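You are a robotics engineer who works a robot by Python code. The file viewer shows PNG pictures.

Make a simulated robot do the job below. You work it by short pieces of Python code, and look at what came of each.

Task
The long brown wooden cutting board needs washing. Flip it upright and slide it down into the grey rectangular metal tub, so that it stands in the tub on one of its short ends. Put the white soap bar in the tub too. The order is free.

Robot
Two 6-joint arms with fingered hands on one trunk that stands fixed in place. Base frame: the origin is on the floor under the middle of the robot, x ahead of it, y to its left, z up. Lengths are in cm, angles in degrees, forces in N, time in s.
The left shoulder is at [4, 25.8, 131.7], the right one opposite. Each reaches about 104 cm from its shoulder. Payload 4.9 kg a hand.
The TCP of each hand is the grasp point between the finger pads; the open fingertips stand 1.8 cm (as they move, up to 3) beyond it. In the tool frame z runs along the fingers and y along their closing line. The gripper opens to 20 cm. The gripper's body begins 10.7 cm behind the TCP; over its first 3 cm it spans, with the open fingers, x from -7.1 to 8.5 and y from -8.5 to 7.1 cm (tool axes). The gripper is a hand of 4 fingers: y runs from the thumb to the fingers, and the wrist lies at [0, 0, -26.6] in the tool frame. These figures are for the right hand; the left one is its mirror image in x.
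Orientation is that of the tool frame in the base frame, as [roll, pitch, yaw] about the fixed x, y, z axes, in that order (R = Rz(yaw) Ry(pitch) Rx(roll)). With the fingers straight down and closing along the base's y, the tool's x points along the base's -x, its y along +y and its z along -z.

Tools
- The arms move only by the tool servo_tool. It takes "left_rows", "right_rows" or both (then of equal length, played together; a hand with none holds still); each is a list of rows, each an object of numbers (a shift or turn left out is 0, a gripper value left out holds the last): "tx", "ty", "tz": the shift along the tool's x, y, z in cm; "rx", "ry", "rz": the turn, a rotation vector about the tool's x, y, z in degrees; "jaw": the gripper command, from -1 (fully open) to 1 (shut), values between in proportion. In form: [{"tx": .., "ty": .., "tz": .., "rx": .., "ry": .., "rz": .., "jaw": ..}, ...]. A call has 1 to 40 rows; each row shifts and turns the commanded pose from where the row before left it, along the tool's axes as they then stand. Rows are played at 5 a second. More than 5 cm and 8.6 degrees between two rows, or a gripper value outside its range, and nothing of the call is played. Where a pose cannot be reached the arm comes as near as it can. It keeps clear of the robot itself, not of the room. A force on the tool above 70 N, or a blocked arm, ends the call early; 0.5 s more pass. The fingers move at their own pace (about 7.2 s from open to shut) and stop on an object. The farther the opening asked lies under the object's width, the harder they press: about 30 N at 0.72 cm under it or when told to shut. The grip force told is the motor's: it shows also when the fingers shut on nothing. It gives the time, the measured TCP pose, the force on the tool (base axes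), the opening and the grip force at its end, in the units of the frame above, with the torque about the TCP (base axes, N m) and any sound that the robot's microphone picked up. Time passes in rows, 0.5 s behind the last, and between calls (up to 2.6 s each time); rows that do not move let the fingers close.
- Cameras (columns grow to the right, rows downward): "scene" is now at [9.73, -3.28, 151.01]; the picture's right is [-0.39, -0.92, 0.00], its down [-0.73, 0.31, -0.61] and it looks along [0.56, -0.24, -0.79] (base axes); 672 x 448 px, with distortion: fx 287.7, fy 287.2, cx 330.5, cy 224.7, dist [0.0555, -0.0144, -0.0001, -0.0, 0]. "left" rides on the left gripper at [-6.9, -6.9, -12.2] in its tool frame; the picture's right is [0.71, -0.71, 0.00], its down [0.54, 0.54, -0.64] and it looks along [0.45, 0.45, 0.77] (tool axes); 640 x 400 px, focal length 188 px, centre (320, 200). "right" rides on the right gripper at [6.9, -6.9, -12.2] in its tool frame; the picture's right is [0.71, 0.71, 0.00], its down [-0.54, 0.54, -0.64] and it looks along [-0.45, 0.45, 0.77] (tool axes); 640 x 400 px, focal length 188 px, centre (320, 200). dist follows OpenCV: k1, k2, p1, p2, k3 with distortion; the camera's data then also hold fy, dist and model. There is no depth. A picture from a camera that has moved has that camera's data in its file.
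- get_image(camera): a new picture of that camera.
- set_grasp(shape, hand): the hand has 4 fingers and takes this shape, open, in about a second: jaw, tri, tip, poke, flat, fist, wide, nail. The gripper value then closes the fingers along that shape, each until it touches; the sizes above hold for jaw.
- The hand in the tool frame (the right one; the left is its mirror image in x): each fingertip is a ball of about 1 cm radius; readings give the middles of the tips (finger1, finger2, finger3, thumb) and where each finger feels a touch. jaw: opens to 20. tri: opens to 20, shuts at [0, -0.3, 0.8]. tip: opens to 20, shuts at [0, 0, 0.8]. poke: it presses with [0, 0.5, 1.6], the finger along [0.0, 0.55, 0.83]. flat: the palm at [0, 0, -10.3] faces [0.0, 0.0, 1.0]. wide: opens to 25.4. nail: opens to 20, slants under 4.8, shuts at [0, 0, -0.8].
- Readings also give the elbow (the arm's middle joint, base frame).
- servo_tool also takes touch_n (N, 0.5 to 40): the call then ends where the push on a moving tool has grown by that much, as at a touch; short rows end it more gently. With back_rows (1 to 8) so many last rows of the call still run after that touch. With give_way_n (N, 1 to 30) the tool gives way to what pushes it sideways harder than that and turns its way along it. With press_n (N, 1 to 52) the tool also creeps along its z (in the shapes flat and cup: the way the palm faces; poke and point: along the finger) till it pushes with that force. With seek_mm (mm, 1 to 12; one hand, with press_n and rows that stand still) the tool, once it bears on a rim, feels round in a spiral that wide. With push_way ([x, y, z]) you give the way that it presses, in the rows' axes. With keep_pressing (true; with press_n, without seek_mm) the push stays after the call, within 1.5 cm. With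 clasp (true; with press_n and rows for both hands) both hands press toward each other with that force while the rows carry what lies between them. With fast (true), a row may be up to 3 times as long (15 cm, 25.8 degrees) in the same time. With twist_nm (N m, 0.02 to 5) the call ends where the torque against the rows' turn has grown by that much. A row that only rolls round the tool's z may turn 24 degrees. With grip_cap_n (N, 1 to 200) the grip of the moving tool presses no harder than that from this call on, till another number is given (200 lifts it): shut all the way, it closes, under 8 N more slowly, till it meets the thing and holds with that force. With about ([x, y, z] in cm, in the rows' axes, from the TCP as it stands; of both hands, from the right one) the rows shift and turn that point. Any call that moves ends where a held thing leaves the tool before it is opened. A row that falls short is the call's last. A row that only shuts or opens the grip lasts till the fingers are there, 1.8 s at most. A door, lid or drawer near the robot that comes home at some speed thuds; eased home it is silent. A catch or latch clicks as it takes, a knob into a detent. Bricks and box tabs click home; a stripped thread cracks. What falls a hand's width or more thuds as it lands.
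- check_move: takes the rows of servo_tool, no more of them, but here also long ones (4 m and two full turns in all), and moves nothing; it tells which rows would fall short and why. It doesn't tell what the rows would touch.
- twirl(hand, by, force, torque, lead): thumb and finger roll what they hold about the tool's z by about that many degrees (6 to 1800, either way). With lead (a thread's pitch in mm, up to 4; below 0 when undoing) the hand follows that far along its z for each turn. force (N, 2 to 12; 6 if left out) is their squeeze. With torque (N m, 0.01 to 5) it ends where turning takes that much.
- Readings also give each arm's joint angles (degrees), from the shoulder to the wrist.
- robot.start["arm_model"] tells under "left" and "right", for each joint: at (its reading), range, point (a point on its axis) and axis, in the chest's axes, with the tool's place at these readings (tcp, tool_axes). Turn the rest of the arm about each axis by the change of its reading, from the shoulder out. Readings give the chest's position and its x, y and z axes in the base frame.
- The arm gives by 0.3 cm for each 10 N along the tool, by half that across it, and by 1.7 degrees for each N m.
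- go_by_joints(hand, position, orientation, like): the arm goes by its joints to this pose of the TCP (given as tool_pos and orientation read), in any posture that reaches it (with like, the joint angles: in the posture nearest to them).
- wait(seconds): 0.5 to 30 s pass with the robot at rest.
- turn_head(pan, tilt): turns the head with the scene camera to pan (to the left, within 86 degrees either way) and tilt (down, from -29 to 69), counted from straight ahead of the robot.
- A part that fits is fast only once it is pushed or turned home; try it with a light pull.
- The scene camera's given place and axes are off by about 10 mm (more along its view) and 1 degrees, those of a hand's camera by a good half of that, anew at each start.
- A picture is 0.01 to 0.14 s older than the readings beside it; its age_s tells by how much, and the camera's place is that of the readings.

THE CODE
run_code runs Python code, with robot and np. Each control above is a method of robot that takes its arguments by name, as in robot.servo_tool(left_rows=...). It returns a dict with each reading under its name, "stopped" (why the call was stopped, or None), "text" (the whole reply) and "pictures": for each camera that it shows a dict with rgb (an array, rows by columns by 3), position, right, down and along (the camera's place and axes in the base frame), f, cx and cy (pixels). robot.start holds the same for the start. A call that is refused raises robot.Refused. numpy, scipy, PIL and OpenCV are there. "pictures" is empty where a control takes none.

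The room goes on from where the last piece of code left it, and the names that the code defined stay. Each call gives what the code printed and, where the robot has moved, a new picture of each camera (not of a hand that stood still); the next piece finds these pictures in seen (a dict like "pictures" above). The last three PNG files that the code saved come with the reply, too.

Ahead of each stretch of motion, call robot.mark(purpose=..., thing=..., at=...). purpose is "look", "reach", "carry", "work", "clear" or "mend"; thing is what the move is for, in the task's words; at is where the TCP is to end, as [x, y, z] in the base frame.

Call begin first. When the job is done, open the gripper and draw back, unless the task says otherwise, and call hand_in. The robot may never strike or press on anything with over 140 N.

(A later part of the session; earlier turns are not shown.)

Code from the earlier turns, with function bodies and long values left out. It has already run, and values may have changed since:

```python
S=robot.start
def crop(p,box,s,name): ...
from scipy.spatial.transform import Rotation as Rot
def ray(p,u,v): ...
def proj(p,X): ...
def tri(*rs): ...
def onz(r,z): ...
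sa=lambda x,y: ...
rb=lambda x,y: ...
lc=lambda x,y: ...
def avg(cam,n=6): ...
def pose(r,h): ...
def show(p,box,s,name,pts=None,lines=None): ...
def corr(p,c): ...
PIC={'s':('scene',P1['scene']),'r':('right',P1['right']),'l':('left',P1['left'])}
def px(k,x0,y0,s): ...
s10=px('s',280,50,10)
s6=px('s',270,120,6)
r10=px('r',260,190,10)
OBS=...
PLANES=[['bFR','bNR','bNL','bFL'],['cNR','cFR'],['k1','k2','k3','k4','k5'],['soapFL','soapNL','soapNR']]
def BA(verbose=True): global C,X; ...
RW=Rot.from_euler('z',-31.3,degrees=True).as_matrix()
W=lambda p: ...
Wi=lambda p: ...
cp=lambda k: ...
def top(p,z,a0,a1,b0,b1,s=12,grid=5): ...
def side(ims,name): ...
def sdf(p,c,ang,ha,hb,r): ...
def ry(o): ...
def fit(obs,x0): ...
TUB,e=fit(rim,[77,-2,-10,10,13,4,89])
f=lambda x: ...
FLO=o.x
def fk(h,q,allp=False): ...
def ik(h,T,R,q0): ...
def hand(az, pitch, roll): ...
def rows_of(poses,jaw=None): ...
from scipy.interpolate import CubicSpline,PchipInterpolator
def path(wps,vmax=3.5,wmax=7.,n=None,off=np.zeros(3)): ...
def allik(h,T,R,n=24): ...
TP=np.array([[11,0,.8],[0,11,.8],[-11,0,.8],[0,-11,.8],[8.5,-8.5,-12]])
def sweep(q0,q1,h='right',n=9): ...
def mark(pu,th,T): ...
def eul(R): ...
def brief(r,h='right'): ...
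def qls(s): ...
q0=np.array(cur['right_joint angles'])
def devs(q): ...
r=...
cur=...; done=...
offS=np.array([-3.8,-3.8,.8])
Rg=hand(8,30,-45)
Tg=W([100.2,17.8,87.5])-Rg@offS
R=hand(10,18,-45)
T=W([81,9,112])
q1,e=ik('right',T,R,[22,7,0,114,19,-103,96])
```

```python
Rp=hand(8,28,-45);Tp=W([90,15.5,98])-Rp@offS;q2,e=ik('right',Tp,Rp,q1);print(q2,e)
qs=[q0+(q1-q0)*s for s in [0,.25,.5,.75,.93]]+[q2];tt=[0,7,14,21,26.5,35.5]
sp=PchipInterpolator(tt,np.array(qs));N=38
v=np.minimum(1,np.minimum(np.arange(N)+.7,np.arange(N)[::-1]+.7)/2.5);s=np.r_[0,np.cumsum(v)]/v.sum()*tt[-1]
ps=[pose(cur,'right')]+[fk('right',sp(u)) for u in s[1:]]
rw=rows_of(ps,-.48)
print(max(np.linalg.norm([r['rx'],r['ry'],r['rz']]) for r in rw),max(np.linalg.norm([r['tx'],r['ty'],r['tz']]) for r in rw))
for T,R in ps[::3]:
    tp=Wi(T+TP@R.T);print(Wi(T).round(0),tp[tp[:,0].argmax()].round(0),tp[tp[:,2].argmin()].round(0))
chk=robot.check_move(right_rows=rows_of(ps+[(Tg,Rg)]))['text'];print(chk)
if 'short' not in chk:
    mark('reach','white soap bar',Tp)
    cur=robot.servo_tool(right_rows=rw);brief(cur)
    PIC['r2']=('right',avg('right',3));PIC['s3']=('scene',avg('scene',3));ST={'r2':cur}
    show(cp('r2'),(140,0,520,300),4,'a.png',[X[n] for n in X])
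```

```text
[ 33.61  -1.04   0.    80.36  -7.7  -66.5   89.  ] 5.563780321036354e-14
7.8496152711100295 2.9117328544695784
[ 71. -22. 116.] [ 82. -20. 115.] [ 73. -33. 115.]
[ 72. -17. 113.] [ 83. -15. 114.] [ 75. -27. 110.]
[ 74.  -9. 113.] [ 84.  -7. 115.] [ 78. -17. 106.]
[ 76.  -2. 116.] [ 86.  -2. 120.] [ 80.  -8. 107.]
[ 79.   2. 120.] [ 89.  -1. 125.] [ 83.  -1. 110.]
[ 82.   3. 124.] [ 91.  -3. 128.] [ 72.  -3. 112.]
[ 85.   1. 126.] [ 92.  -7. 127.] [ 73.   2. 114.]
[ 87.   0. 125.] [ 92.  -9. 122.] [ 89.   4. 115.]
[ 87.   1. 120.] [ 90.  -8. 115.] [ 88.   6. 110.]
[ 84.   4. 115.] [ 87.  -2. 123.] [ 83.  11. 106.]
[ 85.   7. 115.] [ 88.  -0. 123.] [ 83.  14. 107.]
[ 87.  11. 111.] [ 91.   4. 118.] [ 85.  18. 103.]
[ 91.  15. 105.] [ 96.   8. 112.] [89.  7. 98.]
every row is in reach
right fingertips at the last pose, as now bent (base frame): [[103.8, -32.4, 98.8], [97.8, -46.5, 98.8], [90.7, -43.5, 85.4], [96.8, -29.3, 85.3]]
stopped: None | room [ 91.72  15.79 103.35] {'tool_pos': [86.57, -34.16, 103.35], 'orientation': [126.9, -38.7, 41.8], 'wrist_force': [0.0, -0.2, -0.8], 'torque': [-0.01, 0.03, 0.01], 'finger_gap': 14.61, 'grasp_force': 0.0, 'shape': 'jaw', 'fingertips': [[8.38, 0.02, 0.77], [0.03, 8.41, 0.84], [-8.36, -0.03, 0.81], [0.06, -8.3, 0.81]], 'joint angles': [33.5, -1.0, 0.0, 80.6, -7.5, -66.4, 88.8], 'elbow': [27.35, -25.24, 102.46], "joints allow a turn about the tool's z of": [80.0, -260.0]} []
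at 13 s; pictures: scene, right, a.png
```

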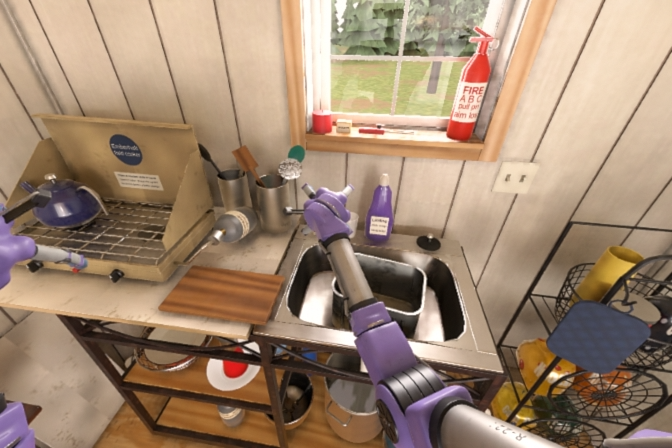

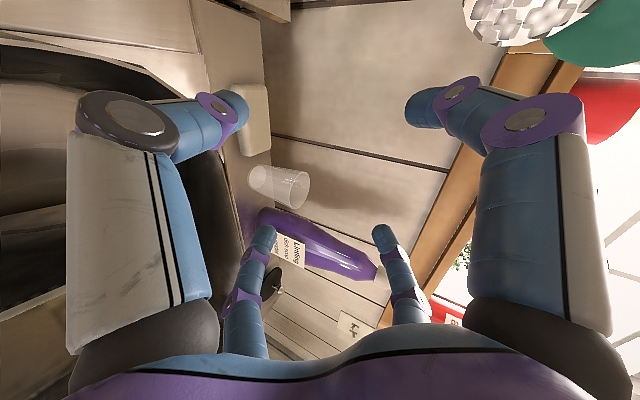

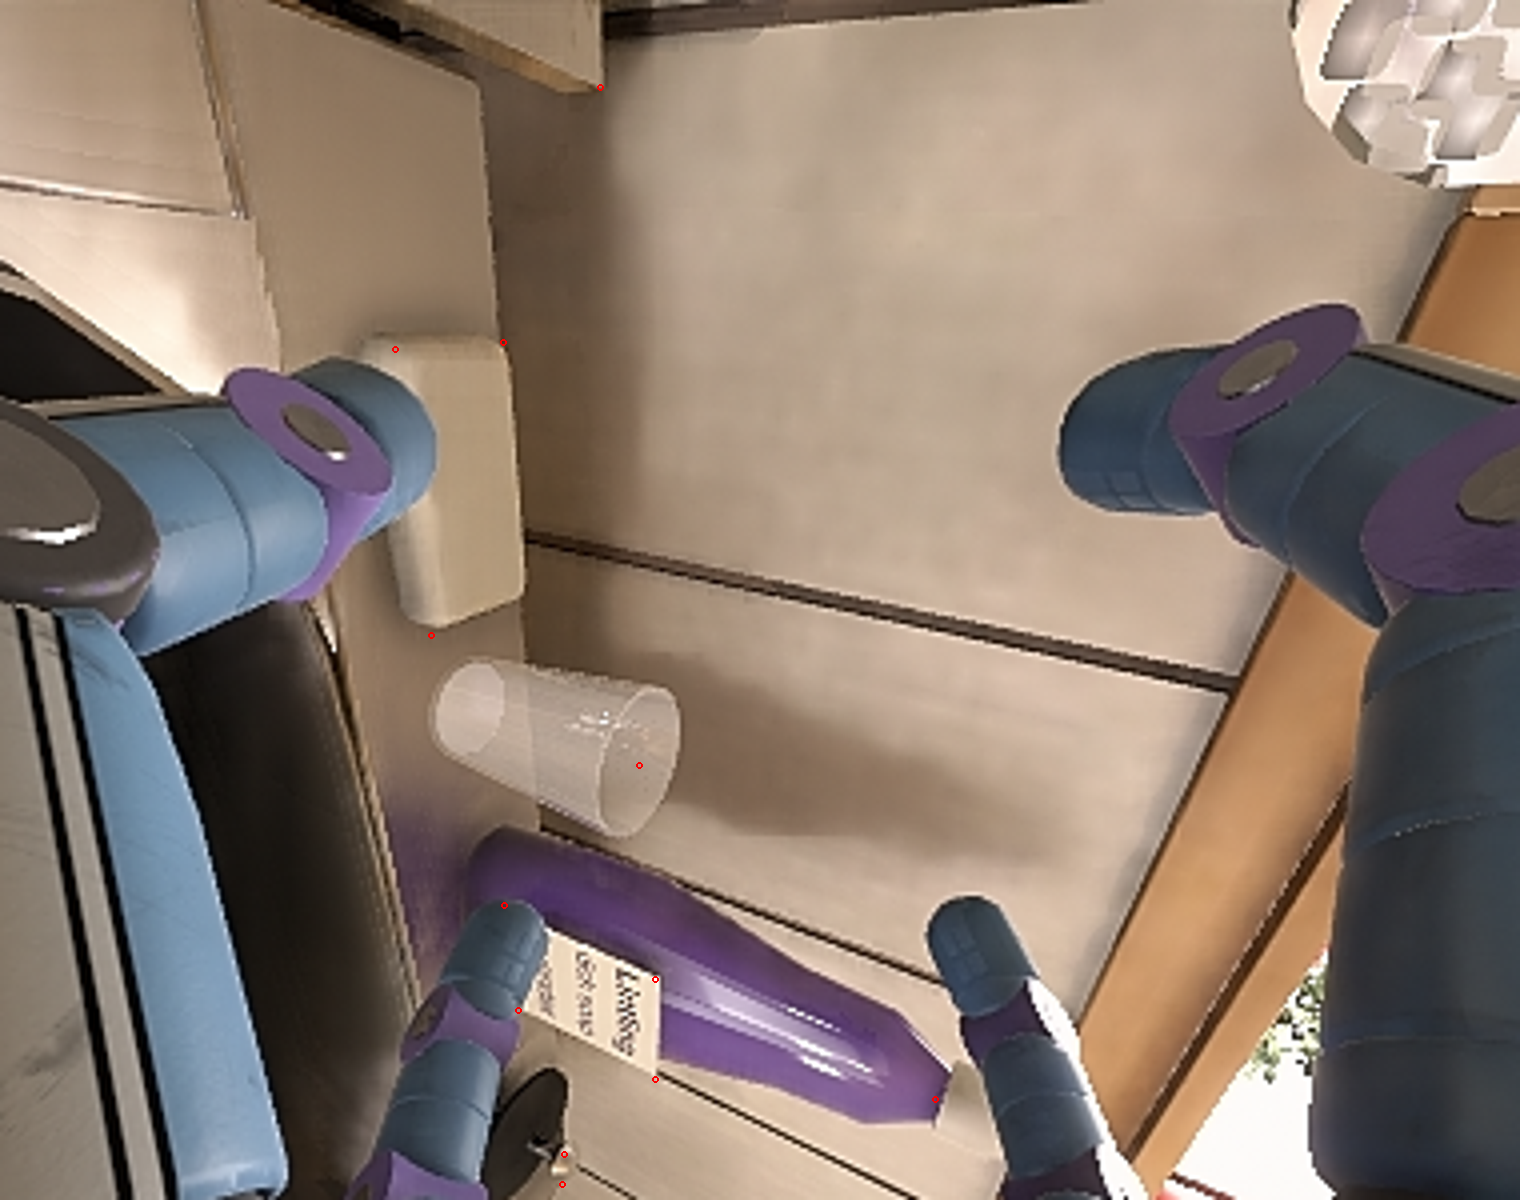

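```python
q4=px('r2',140,0,4)
OBS['cFR'].append(q4(604,86));OBS['cup'].append(q4(638,761));OBS['lab1'].append(q4(661,977));OBS['lab2'].append(q4(655,1076));OBS['plug'].append(q4(562,1160));OBS['soapFL'].append(q4(505,340,.5));OBS['soapNR'].append(q4(432,630,.5))
OBS['k6']=[s6(205,113),q4(243,215)];OBS['k7']=[s6(177,17),q4(480,83)];OBS['cupb']=[s10(718,845,.6),q4(468,708),r10(415,500,.6)]
PLANES[2]+=['k6','k7']
BA(False);print(C)
for n in X:print(n,Wi(X[n]))
T,R=pose(cur,'right')
def intool(k,u,v,ax,val):
    T,R=pose(ST[k],'right');o,d=ray(cp(k),u,v);o=R.T@(o-T);d=R.T@d;return o+d*(val-o[ax])/d[ax]
ST['r']=S
for k,uv in [('r2',(525,120)),('r2',(454.5,92)),('r',(523,121)),('r',(485,71.5))]:print(k,intool(k,*uv,1,-1.2))
for k,uv in [('r2',(135,116)),('r2',(219,107.5))]:print(k,intool(k,*uv,0,1.2))
side([top(cp('r2'),88.3,90,110,2,30,25,2),top(cp('r2'),86.4,90,110,2,30,25,2)],'a.png')
side([top(cp('s'),88.3,90,110,2,30,25,2),top(cp('r'),88.3,90,110,2,30,25,2)],'b.png')
```

```text
{'scene': array([-0.44,  0.18,  1.69, -0.17, -0.03, -0.74]), 'right': array([-0.35,  0.06,  0.76, -0.03,  0.16,  0.3 ]), 'left': array([-0.3 ,  0.05,  0.78, -0.27, -0.41,  0.06])}
bFR [73.4  26.27 88.91]
bNR [56.84 26.25 88.86]
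bNL [57.01 55.68 88.92]
bFL [73.5  55.88 88.88]
cNR [53.25 30.15 87.31]
cFR [110.46  30.12  87.33]
plug [100.64 -20.21  90.02]
lab1 [98.4   1.47 97.67]
lab2 [98.41 -4.67 97.61]
lab3 [98.29 -4.67 90.14]
lab4 [98.56  1.46 89.8 ]
k1 [59.31 25.76 86.36]
k2 [ 59.57 -26.9   86.36]
k3 [ 95.63 -31.43  86.35]
k4 [104.37 -31.57  86.37]
k5 [ 59.42 -31.28  86.34]
soapFL [103.13  22.32  88.25]
soapNL [98.47 22.09 88.24]
soapNR [98.21 13.59 88.25]
cup [101.34   8.94  94.78]
neck [100.99  -1.58 108.78]
k6 [95.87 24.84 86.35]
k7 [105.07  29.16  86.35]
cupb [101.2    8.91  86.36]
r2 [ 9.29 -1.2  -5.69]
r2 [ 9.33 -1.2  -1.78]
r [ 9.32 -1.2  -5.98]
r [10.56 -1.2  -2.28]
r2 [ 1.2  -9.49 -5.66]
r2 [ 1.2  -8.5  -1.91]
at 13 s; pictures: a.png, b.png
```

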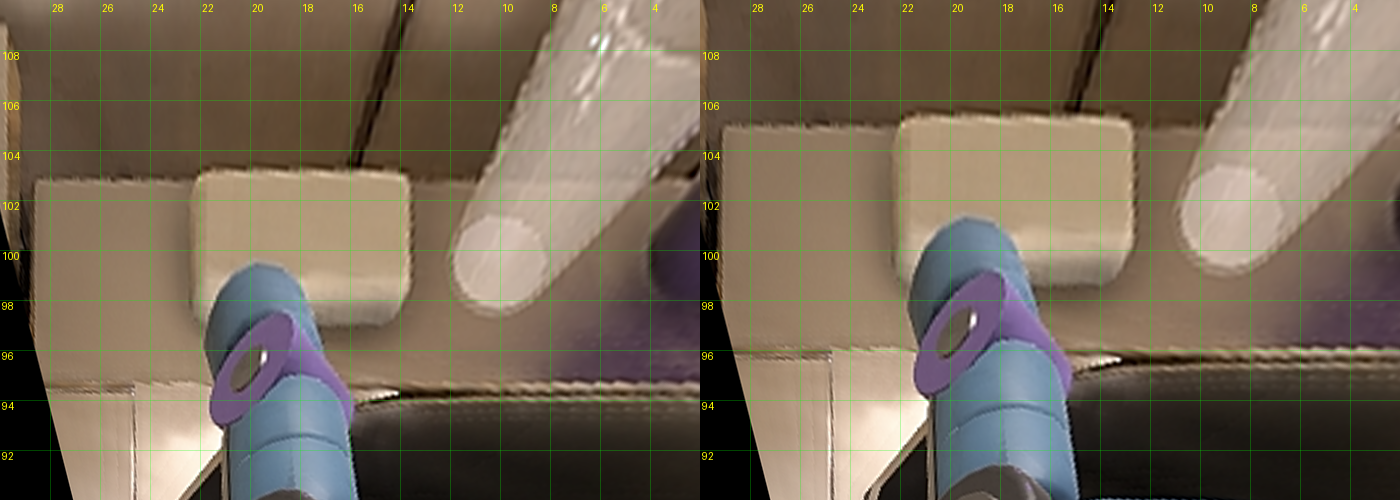

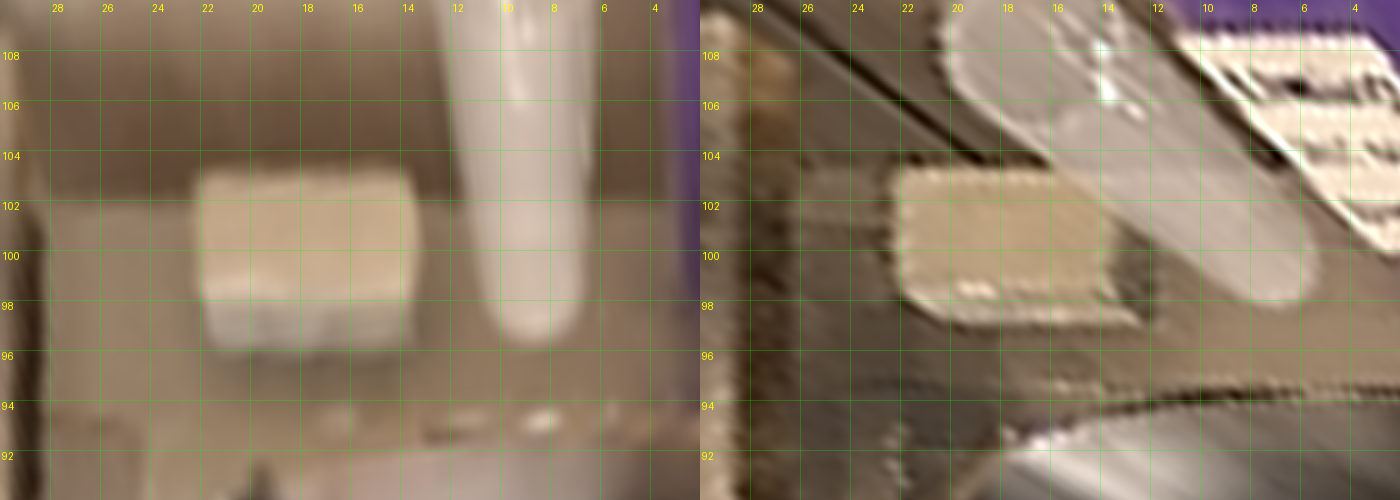

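```python
def tipsW(r,h='right'):
    T,R=pose(r,h);return T+np.array(r[h+'_fingertips'])@R.T
def snap(k):
    PIC[k]=('right',avg('right',2));PIC['s'+k]=('scene',avg('scene',2));ST[k]=cur
def ball(p,c,r=1.):
    d=c-p['position'];d/=np.linalg.norm(d);u=np.cross(d,[0,0,1]);u/=np.linalg.norm(u);v=np.cross(d,u)
    return [c+r*(np.cos(t)*u+np.sin(t)*v) for t in np.linspace(0,2*np.pi,25)]
def boxl(c,R,h):
    V=lambda s:c+R@(np.array(s)*h)
    return [[V([1,1,z]),V([1,-1,z]),V([-1,-1,z]),V([-1,1,z]),V([1,1,z])] for z in (1,-1)]+[[V([x,y,1]),V([x,y,-1])] for x in (1,-1) for y in (1,-1)]
ft=np.array(cur['right_fingertips']);offS=(ft[2]+ft[3])/2;print(offS)
Rg=hand(4,29,-45);Pg=np.array([100.0,18.0,87.55]);Tg=W(Pg)-Rg@offS
print(ik('right',Tg,Rg,[54,2,0,30,-26,-37,98]))
T1=W([97.2,17.95,89.8])-Rg@offS
ps=path([pose(cur,'right'),(T1,Rg)],vmax=2.)
chk=robot.check_move(right_rows=rows_of(ps+[(Tg,Rg),(Tg+W([.3,0,-.5]),Rg)]))['text'];print(chk)
if 'short' not in chk:
    mark('reach','white soap bar',Tg)
    cur=robot.servo_tool(right_rows=rows_of(ps));brief(cur);print(Wi(tipsW(cur)))
    snap('r3');p=cp('r3')
    show(p,(170,40,370,290),5,'a.png',[X[n] for n in X],[ball(p,t) for t in tipsW(cur)]+boxl(W([100.75,17.87,87.33]),RW,np.array([2.55,4.43,.98])))
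```

```text
[-4.15 -4.17  0.81]
(array([ 56.4 ,   0.85,   0.  ,  27.04, -34.38, -39.03, 108.36]), np.float64(8.74693138852581e-14))
every row is in reach
right fingertips at the last pose, as now bent (base frame): [[102.8, -34.2, 97.1], [97.3, -44.8, 97.1], [92.2, -42.1, 86.7], [97.7, -31.7, 86.8]]
stopped: None | room [99.3  17.87 95.12] {'tool_pos': [94.13, -36.32, 95.12], 'orientation': [127.6, -38.1, 37.0], 'wrist_force': [1.1, 0.7, -0.4], 'torque': [0.0, 0.01, 0.0], 'finger_gap': 14.61, 'grasp_force': 0.0, 'shape': 'jaw', 'fingertips': [[8.38, 0.02, 0.77], [0.03, 8.41, 0.84], [-8.36, -0.03, 0.81], [0.06, -8.3, 0.81]], 'joint angles': [47.3, -0.2, 0.0, 46.1, -25.2, -48.6, 101.6], 'elbow': [33.8, -25.67, 108.8], "joints allow a turn about the tool's z of": [70.0, -270.0]} []
[[102.42  24.03  99.93]
 [103.29  12.22  99.98]
 [ 97.56  11.82  89.55]
 [ 96.82  23.6   89.59]]
at 15 s; pictures: scene, right, a.png
```

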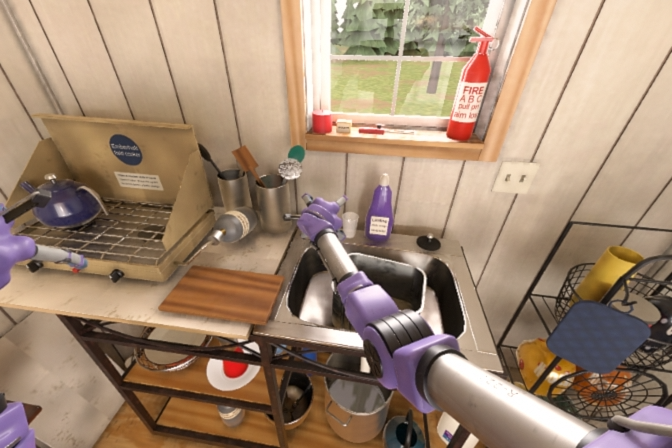

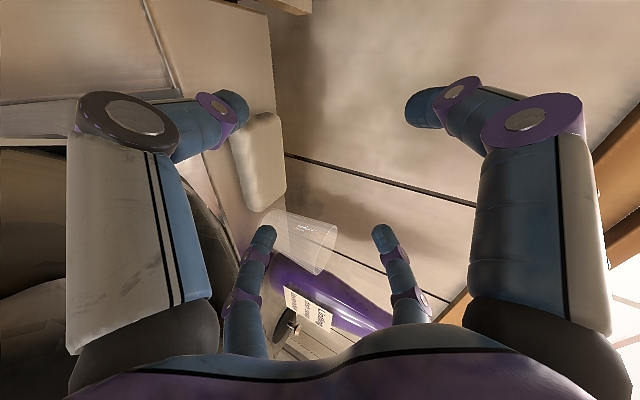

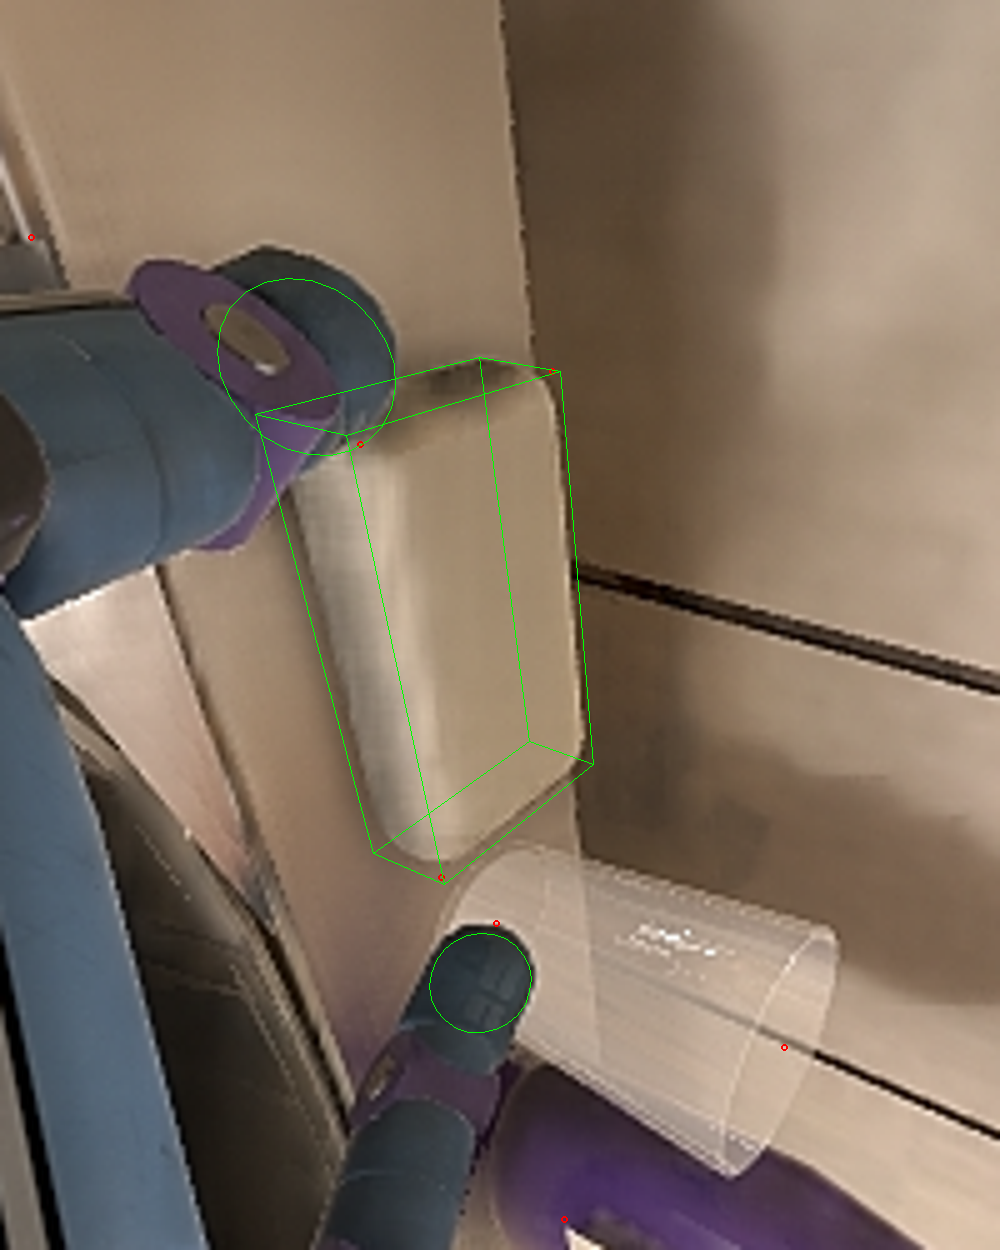

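```python
Pg=np.array([100.0,18.05,87.6]);Tg=W(Pg)-Rg@offS
ps=path([pose(cur,'right'),(Tg,Rg)],vmax=.8)
cur=robot.servo_tool(right_rows=rows_of(ps),touch_n=4);brief(cur);print(Wi(tipsW(cur)))
if cur['stopped'] is None:
    T,R=pose(cur,'right')
    rw=rows_of([(T+[0,0,-d],R) for d in [0,.1,.2,.3,.35,.35,.35,.35]],-.2)
    cur=robot.servo_tool(right_rows=rw,grip_cap_n=12);brief(cur);print(Wi(tipsW(cur)));print(cur['text'])
snap('r4');p=cp('r4')
show(p,(170,40,370,290),5,'a.png',None,[ball(p,t) for t in tipsW(cur)]+boxl(W([100.75,17.87,87.33]),RW,np.array([2.55,4.43,.98])))
```

```text
stopped: None | room [102.19  18.25  93.06] {'tool_pos': [96.8, -37.5, 93.06], 'orientation': [128.6, -38.4, 36.5], 'wrist_force': [-0.1, -0.1, 1.8], 'torque': [0.09, -0.03, -0.01], 'finger_gap': 14.72, 'grasp_force': 0.1, 'shape': 'jaw', 'fingertips': [[8.38, 0.02, 0.77], [0.03, 8.41, 0.84], [-8.36, -0.03, 0.81], [0.06, -8.3, 0.81]], 'touch': [None, None, None, [-0.57, -8.91, 1.84]], 'joint angles': [57.0, 0.8, 0.0, 26.2, -34.2, -38.9, 108.6], 'elbow': [37.5, -26.08, 114.33], "joints allow a turn about the tool's z of": [60.0, -280.0]} []
[[105.35  24.36  97.9 ]
 [106.25  12.56  97.82]
 [100.41  12.25  87.45]
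 [ 99.64  24.03  87.62]]
stopped: None | room [102.03  18.34  92.7 ] {'tool_pos': [96.71, -37.34, 92.7], 'orientation': [128.7, -38.3, 36.5], 'wrist_force': [-0.2, -1.2, 0.2], 'mean force': [0.06, -0.18, -0.08], 'torque': [0.06, 0.02, 0.01], 'finger_gap': 11.79, 'grasp_force': 2.2, 'shape': 'jaw', 'fingertips': [[5.86, 0.0, 0.63], [0.04, 5.9, 0.8], [-7.11, 0.36, 0.79], [-0.04, -7.4, 0.82]], 'touch': [None, None, [-6.52, -0.17, 0.94], [-0.51, -6.94, 0.73]], 'joint angles': [57.3, 0.8, 0.0, 25.0, -35.4, -38.2, 109.5], 'elbow': [37.33, -26.25, 114.38], "joints allow a turn about the tool's z of": [60.0, -280.0]} []
[[104.32  22.64  96.02]
 [105.08  14.38  95.95]
 [100.75  12.98  88.13]
 [ 99.8   23.42  87.74]]
time: 19.6
left_tool_pos: [69.93, 34.91, 115.61]
left_orientation: [157.2, 38.9, 174.0]
left_wrist_force: [1.4, -0.4, -0.5]
left_mean force: [-0.55, -0.1, -0.2]
left_torque: [0.02, 0.01, 0.03]
left_finger_gap: 19.99
left_grasp_force: 0.0
left_shape: jaw
left_fingertips: [[-11.0, -0.03, 0.81], [0.02, 11.04, 0.69], [10.94, -0.03, 0.78], [-0.01, -11.0, 0.87]]
left_joint angles: [36.1, 0.8, 0.0, 110.0, 112.7, 132.2, -148.2]
left_elbow: [28.88, 26.39, 103.43]
right_tool_pos: [96.71, -37.34, 92.7]
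right_orientation: [128.7, -38.3, 36.5]
right_wrist_force: [-0.2, -1.2, 0.2]
right_mean force: [0.06, -0.18, -0.08]
right_torque: [0.06, 0.02, 0.01]
right_finger_gap: 11.79
right_grasp_force: 2.2
right_shape: jaw
right_fingertips: [[5.86, 0.0, 0.63], [0.04, 5.9, 0.8], [-7.11, 0.36, 0.79], [-0.04, -7.4, 0.82]]
right_touch: [-, -, [-6.52, -0.17, 0.94], [-0.51, -6.94, 0.73]]
right_joint angles: [57.3, 0.8, 0.0, 25.0, -35.4, -38.2, 109.5]
right_elbow: [37.33, -26.25, 114.38]
right joints allow a turn about the tool's z of: [60.0, -280.0]
chest position: [0.04, 0.05, 131.73]
chest axes: [[1.0, 0.0, 0.0], [0.0, 1.0, 0.0], [0.0, 0.0, 1.0]]
head pan, tilt: [-23.0, 34.9]
at 20 s; pictures: scene, right, a.png
```

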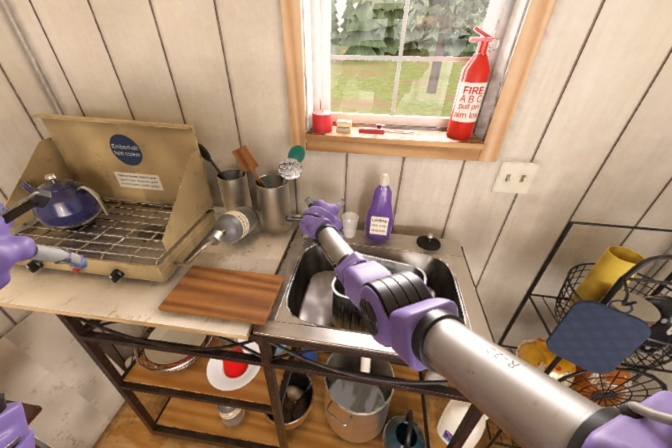

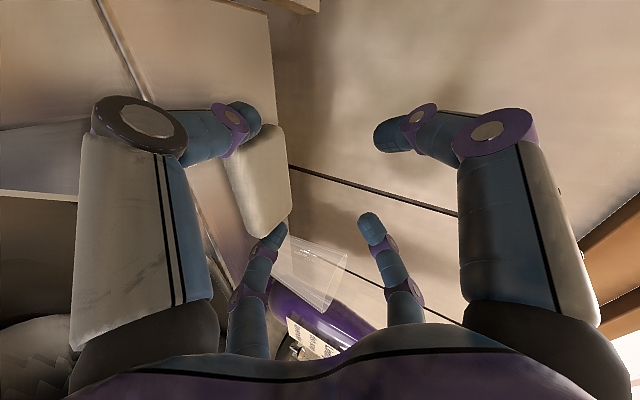

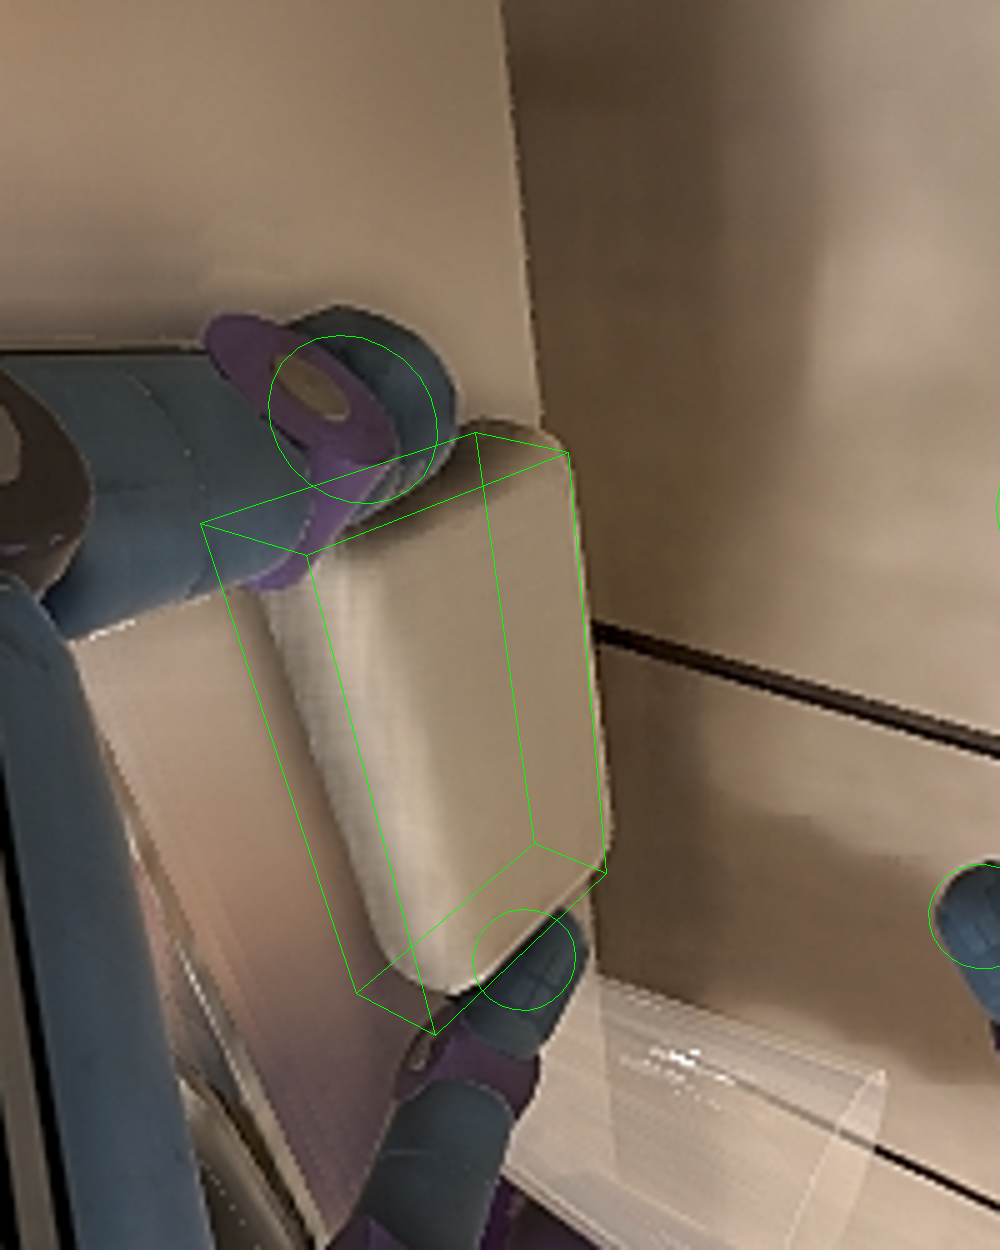

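```python
T,R=pose(cur,'right')
mark('carry','white soap bar',T+W([-1.5,0,1.5]))
rw=rows_of([(T+W([-d,0,d]),R) for d in [0,0,0,0,.3,.8,1.3,1.5]],-.1)
cur=robot.servo_tool(right_rows=rw);brief(cur);print(Wi(tipsW(cur)))
snap('r5');p=cp('r5')
show(p,(170,40,370,290),5,'a.png',None,boxl(W([100.75,17.87,87.33]),RW,np.array([2.55,4.43,.98])))
```

```text
stopped: None | room [100.59  18.31  94.14] {'tool_pos': [95.46, -36.61, 94.14], 'orientation': [128.7, -38.3, 36.5], 'wrist_force': [0.4, 0.3, -1.0], 'torque': [0.01, 0.0, -0.01], 'finger_gap': 11.47, 'grasp_force': 11.7, 'shape': 'jaw', 'fingertips': [[5.32, -0.01, 0.65], [-0.02, 5.38, 0.7], [-6.8, 0.55, 0.75], [-0.04, -7.4, 0.82]], 'touch': [None, None, [-6.51, 0.04, 0.79], [-0.48, -6.92, 0.8]], 'joint angles': [51.3, 0.2, 0.0, 38.1, -27.7, -44.8, 103.8], 'elbow': [35.29, -25.99, 111.16], "joints allow a turn about the tool's z of": [70.0, -270.0]} []
[[102.72  22.23  97.11]
 [103.32  14.66  97.08]
 [ 99.44  13.04  89.89]
 [ 98.36  23.4   89.18]]
at 22 s; pictures: scene, right, a.png
```

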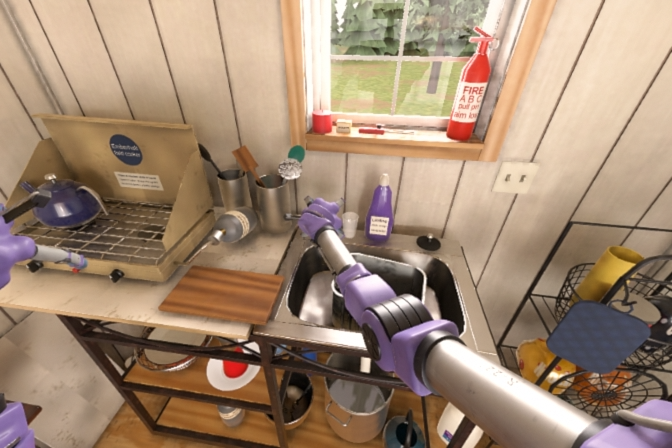

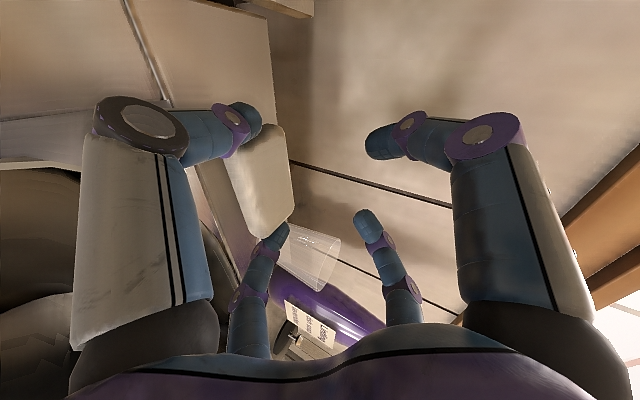

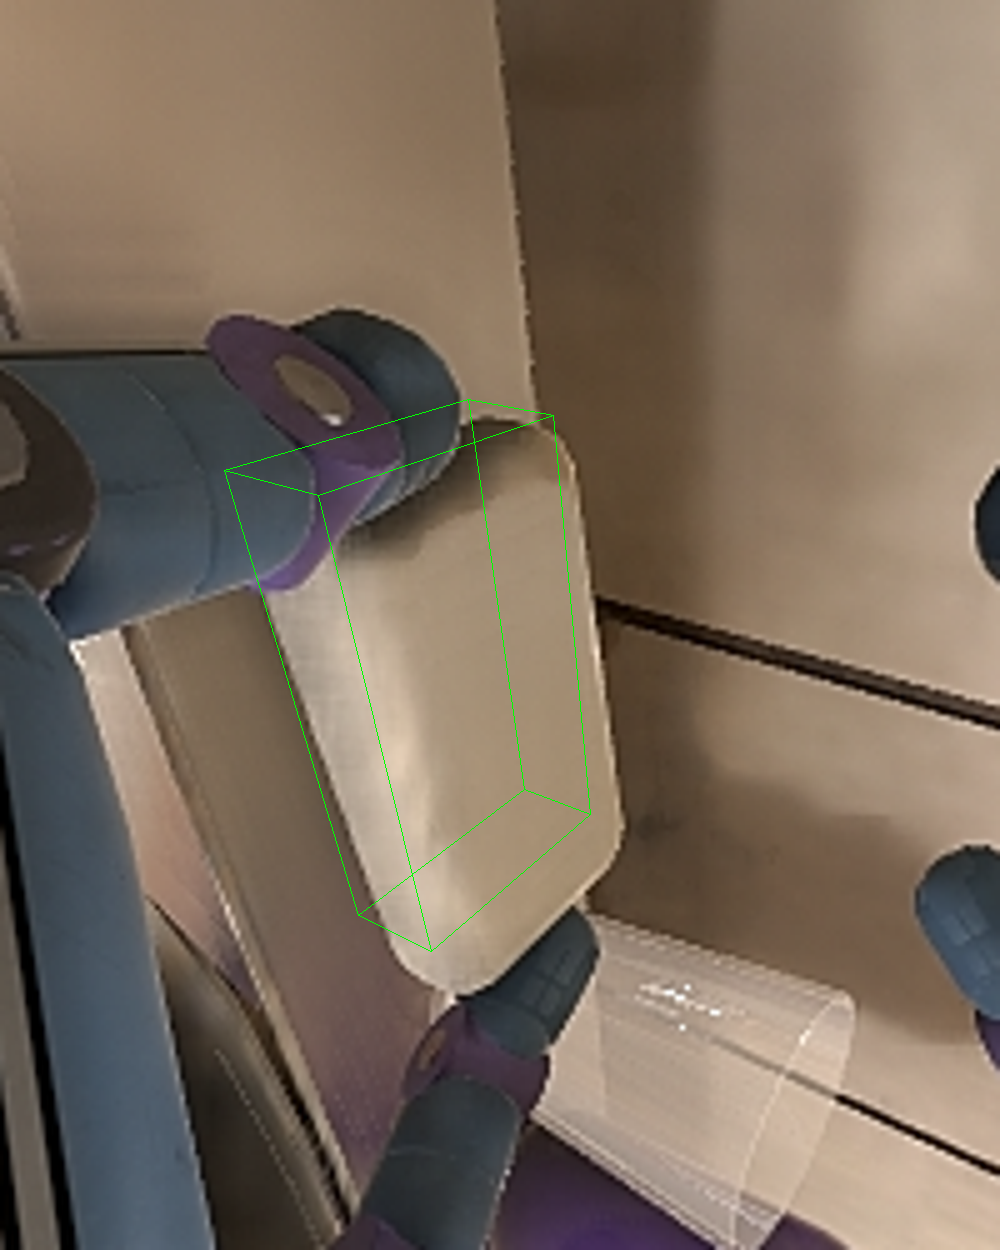

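```python
RT=Rot.from_euler('z',TUB[2],degrees=True).as_matrix();CT=np.r_[TUB[:2],0]
TW=lambda p:W(CT+np.asarray(p,float)@RT.T)   # tub -> base
TWi=lambda p:(Wi(p)-CT)@RT
def handpts(r=8.2):
    P=[]
    for d in np.array([[1,0],[0,1],[-1,0],[0,-1.]]):
        for rr,z,s in [(r,.8,1.1),(9.2,-1.8,1.3),(9.4,-5.7,1.55),(7.7,-8.3,1.4)]:P.append([*(d*rr),z,s])
    for t in np.radians(np.arange(0,360,22.5)):
        for z in [-11.5,-15.5]:P.append([6*np.cos(t),6*np.sin(t),z,1.4])
    P+=[[7.3,-7.3,-13,2.2],[8,-8,-15,1.5]]
    return np.array(P)
HP=handpts()
def clear(T,R,HP=HP):
    p=TWi(T+HP[:,:3]@R.T);f=np.clip((p[:,2]-74)/15.4,0,1)
    q=np.abs(p[:,:2])-np.stack([8.8+.4*f-4,11.9+.55*f-4],1)
    d=-(np.linalg.norm(np.maximum(q,0),axis=1)+np.minimum(q.max(1),0)-4)
    up=np.maximum(p[:,2]-89.7,0)
    return np.where(up>0,np.hypot(np.maximum(d,0),up),d)-HP[:,3]
ft=np.array(cur['right_fingertips']);offS=(ft[2]+ft[3])/2
from scipy.optimize import minimize
for z in [92,88,84,80,76.5]:
  for pt in [72,78,84,90]:
    R=hand(TUB[2],pt,-45)
    o=minimize(lambda x:-clear(TW([x[0],x[1],z])-R@offS,R).min()+.01*(x[1]+1.7)**2,[-4,-1.7],method='Nelder-Mead')
    q,e=ik('right',TW([*o.x,z])-R@offS,R,[22,16,0,79,44,-112,119])
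    print(z,pt,o.x,round(-o.fun,2),q.round(0),round(e,2))
```

```text
92 72 [-2.56 -1.19] 4.71 [  26.   20.    0.   95.   60. -137.  135.] 0.0
92 78 [-3.61 -1.7 ] 4.0 [  28.   22.    0.   92.   70. -144.  141.] 0.0
92 84 [-4.32 -1.7 ] 3.39 [  30.   22.    0.   88.   80. -151.  146.] 0.0
92 90 [-4.84 -1.7 ] 3.0 [  33.   22.    0.   83.   89. -157.  152.] 0.0
88 72 [-3.56 -1.7 ] 1.97 [  22.   20.    0.   96.   55. -130.  131.] 0.0
88 78 [-4.02 -1.7 ] 1.75 [  25.   21.    0.   91.   63. -135.  134.] 0.0
88 84 [-4.27 -1.7 ] 1.78 [  28.   21.    0.   86.   71. -140.  137.] 0.0
88 90 [-4.84 -1.7 ] 1.54 [  31.   22.    0.   80.   78. -146.  141.] 0.0
84 72 [-3.  -1.7] 0.93 [  20.   19.    0.   92.   49. -121.  125.] 0.0
84 78 [-3.61 -1.7 ] 0.94 [  23.   20.    0.   88.   56. -127.  128.] 0.0
84 84 [-4.2 -1.7] 1.04 [  26.   20.    0.   83.   63. -132.  131.] 0.0
84 90 [-4.84 -1.7 ] 1.12 [  29.   21.    0.   77.   70. -136.  133.] 0.0
80 72 [-2.92 -1.7 ] 0.73 [  19.   18.    0.   88.   43. -114.  121.] 0.0
80 78 [-3.61 -1.68] 0.83 [  21.   19.    0.   84.   51. -119.  123.] 0.0
80 84 [-4.18 -1.69] 0.92 [  25.   19.    0.   79.   57. -123.  125.] 0.0
80 90 [-4.84 -1.7 ] 0.93 [  28.   20.    0.   74.   63. -128.  126.] 0.0
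76.5 72 [-2.57 -1.7 ] 0.29 [  18.   17.    0.   84.   39. -107.  117.] 0.0
76.5 78 [-3.48 -1.66] 0.61 [  21.   18.    0.   80.   46. -112.  119.] 0.0
76.5 84 [-4.18 -1.57] 0.83 [  24.   18.    0.   75.   52. -117.  120.] 0.0
76.5 90 [-4.84 -1.57] 0.84 [  27.   18.    0.   70.   58. -121.  121.] 0.0
at 22 s; pictures: none, as the robot has not moved
```

```python
def wp(p,R,o=None): 
    o=offS if o is None else o
    return (np.asarray(p)-R@o,R)
wps=[pose(cur,'right'),wp(W([93.5,16.5,94.5]),hand(4,36,-45)),wp(W([82,7,97.5]),hand(-2,56,-45)),wp(TW([-2.5,-1.2,95.5]),hand(-9,74,-45)),wp(TW([-4.,-1.7,90.5]),hand(-10,81,-45))]
ps=path(wps,vmax=2.8,wmax=5,off=offS);print(len(ps),[round(clear(*p).min(),1) for p in ps])
chk=robot.check_move(right_rows=rows_of(ps+[wp(TW([-4.2,-1.65,76]),hand(-10,84,-45))]))['text'];print(chk)
def rr(ha,hb,r,z):
    L=[]
    for k,(sa_,sb) in enumerate([(1,1),(-1,1),(-1,-1),(1,-1)]):
        for t in np.radians(np.linspace(0,90,6)+90*k):L.append([sa_*(ha-r)+r*np.cos(t),sb*(hb-r)+r*np.sin(t),z])
    L=np.array(L+L[:1]);L=np.concatenate([np.linspace(a,b,4) for a,b in zip(L[:-1],L[1:])]);return TW(L)
if 'short' not in chk:
    mark('carry','white soap bar',wp(TW([-4.2,-1.65,76.7]),hand(-10,84,-45))[0])
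    cur=robot.servo_tool(right_rows=rows_of(ps));brief(cur);print(TWi(tipsW(cur)))
    snap('r6')
    show(cp('r6'),(0,0,640,400),2.4,'a.png',None,[rr(*TUB[3:7]),rr(*FLO)])
    show(cp('sr6'),(280,170,480,360),5,'b.png',None,[rr(*TUB[3:7])])
```

```text
18 [np.float64(-21.8), np.float64(-21.4), np.float64(-0.2), np.float64(1.6), np.float64(3.0), np.float64(3.9), np.float64(4.7), np.float64(5.4), np.float64(5.9), np.float64(6.1), np.float64(6.1), np.float64(6.1), np.float64(6.8), np.float64(7.8), np.float64(6.5), np.float64(4.8), np.float64(3.2), np.float64(2.5)]
every row is in reach
right fingertips at the last pose, as now bent (base frame): [[68.4, -43.2, 77.1], [63.3, -48.9, 77.1], [56.3, -44.5, 76.1], [62.6, -36.2, 76.0]]
stopped: None | room [76.51 -4.37 92.15] {'tool_pos': [63.1, -43.48, 92.15], 'orientation': [173.5, -6.2, 4.2], 'wrist_force': [0.3, 0.2, -1.6], 'torque': [-0.02, -0.02, -0.02], 'finger_gap': 11.05, 'grasp_force': 6.1, 'shape': 'jaw', 'fingertips': [[4.66, -0.07, 0.49], [0.09, 4.68, 0.52], [-6.72, 0.54, 0.74], [0.01, -7.27, 0.82]], 'touch': [None, None, [-6.27, 0.08, 0.81], [-0.53, -6.73, 0.81]], 'joint angles': [28.2, 21.4, 0.0, 89.3, 71.7, -143.8, 140.1], 'elbow': [23.6, -39.48, 102.57], "joints allow a turn about the tool's z of": [30.0, -310.0]} []
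[[ 4.01  1.76 92.16]
 [ 4.15 -4.83 92.17]
 [-3.46 -6.73 90.75]
 [-4.22  3.55 90.52]]
at 26 s; pictures: scene, right, a.png, b.png
```

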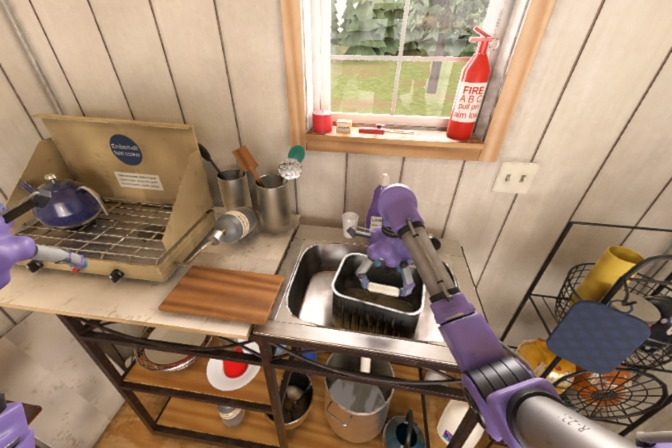

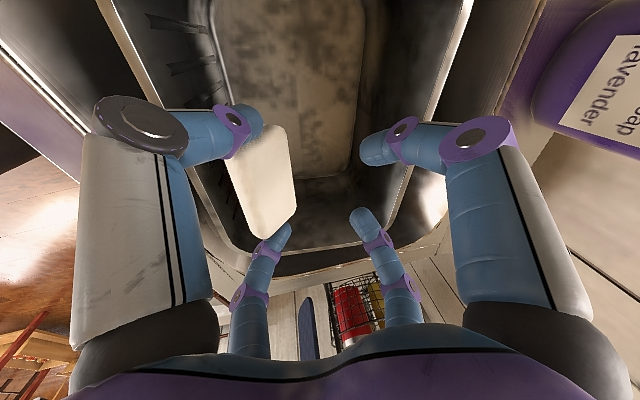

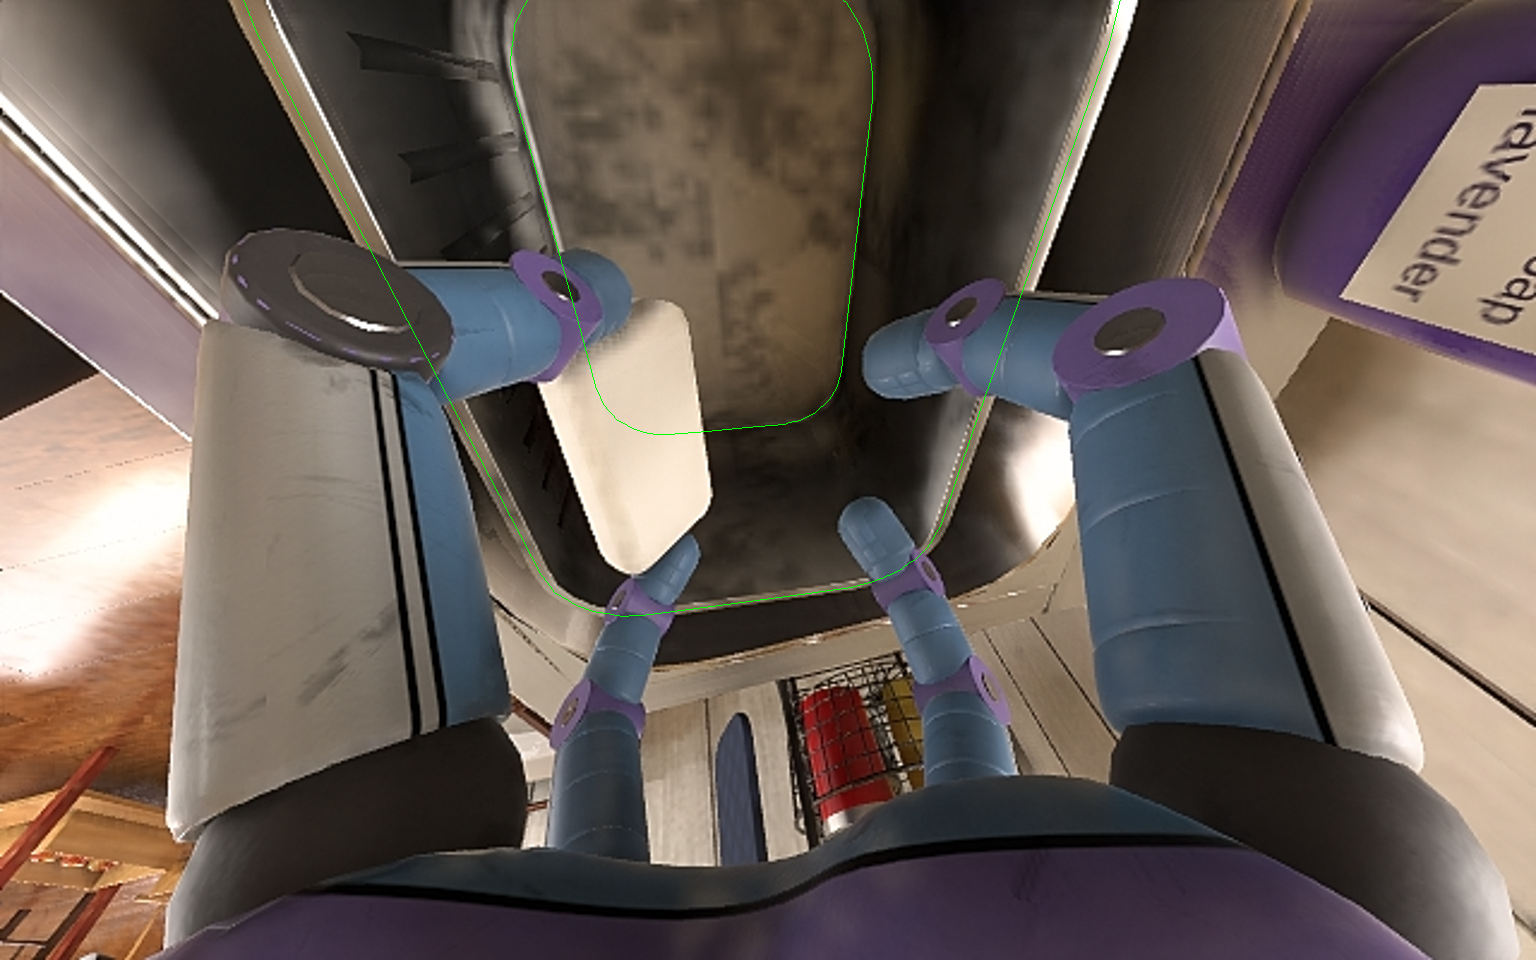

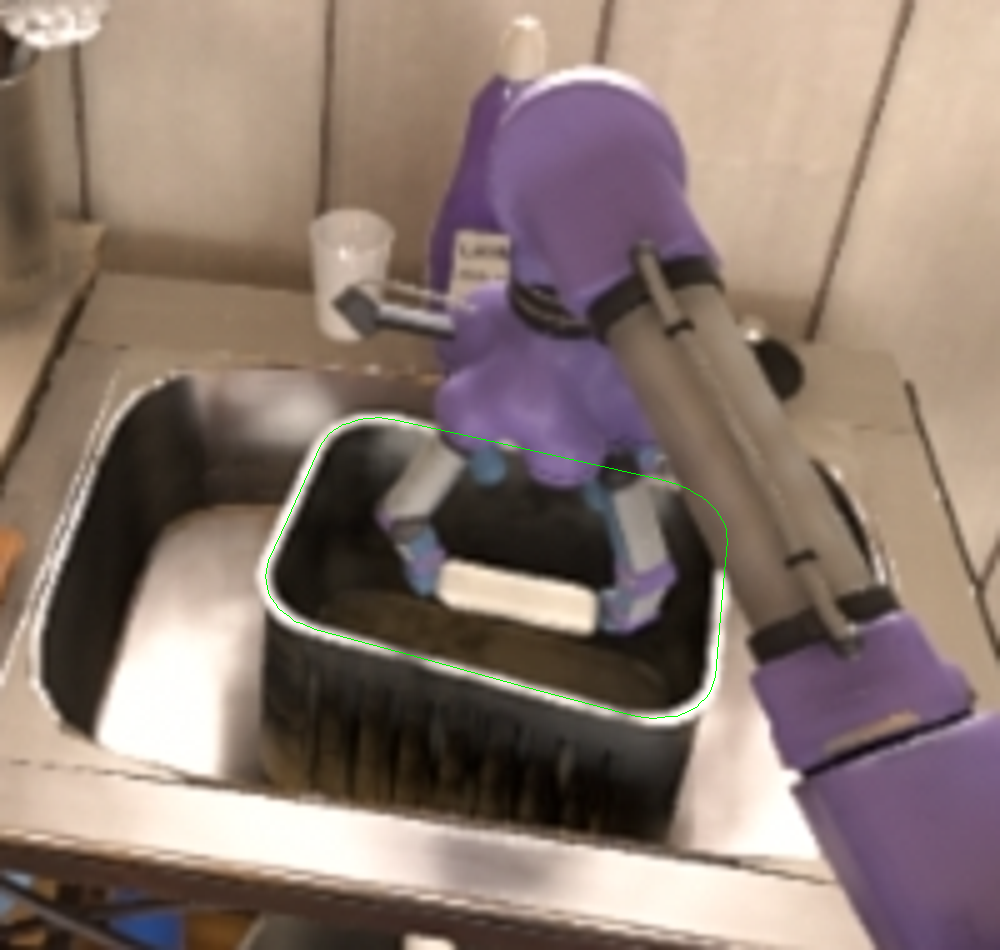

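```python
Rin=hand(-10,84,-45)
ps=path([pose(cur,'right'),wp(TW([-4.2,-1.7,84]),Rin),wp(TW([-4.2,-1.6,76.0]),Rin)],vmax=.8,off=offS)
cur=robot.servo_tool(right_rows=rows_of(ps),touch_n=3);brief(cur);print(TWi(tipsW(cur)))
snap('r7')
show(cp('r7'),(0,0,640,400),2.4,'a.png',None,[rr(*FLO)])
show(cp('sr7'),(280,170,480,360),5,'b.png',None,[rr(*TUB[3:7])])
```

```text
stopped: stopped in row 21 (right hand): the force on the tool changed by as much as was asked; the commanded pose now lies on the row's line, as far along as the tool got | room [76.29 -4.52 78.  ] {'tool_pos': [62.84, -43.5, 78.0], 'orientation': [176.0, -4.2, 3.3], 'wrist_force': [0.6, -0.6, -0.9], 'torque': [-0.04, -0.03, -0.03], 'finger_gap': 11.63, 'grasp_force': 4.2, 'shape': 'jaw', 'fingertips': [[5.8, 0.06, 0.68], [0.05, 5.8, 0.88], [-6.99, 0.45, 0.89], [-0.01, -7.35, 0.73]], 'touch': [None, None, [-6.46, -0.12, 0.86], [-0.47, -6.88, 0.82]], 'joint angles': [23.8, 18.4, 0.0, 75.4, 52.8, -117.1, 121.0], 'elbow': [21.14, -37.49, 100.78], "joints allow a turn about the tool's z of": [50.0, -290.0]} []
[[ 4.79  2.25 77.75]
 [ 4.72 -5.88 77.53]
 [-4.01 -6.98 76.63]
 [-4.5   3.47 76.76]]
at 32 s; pictures: scene, right, a.png, b.png
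```

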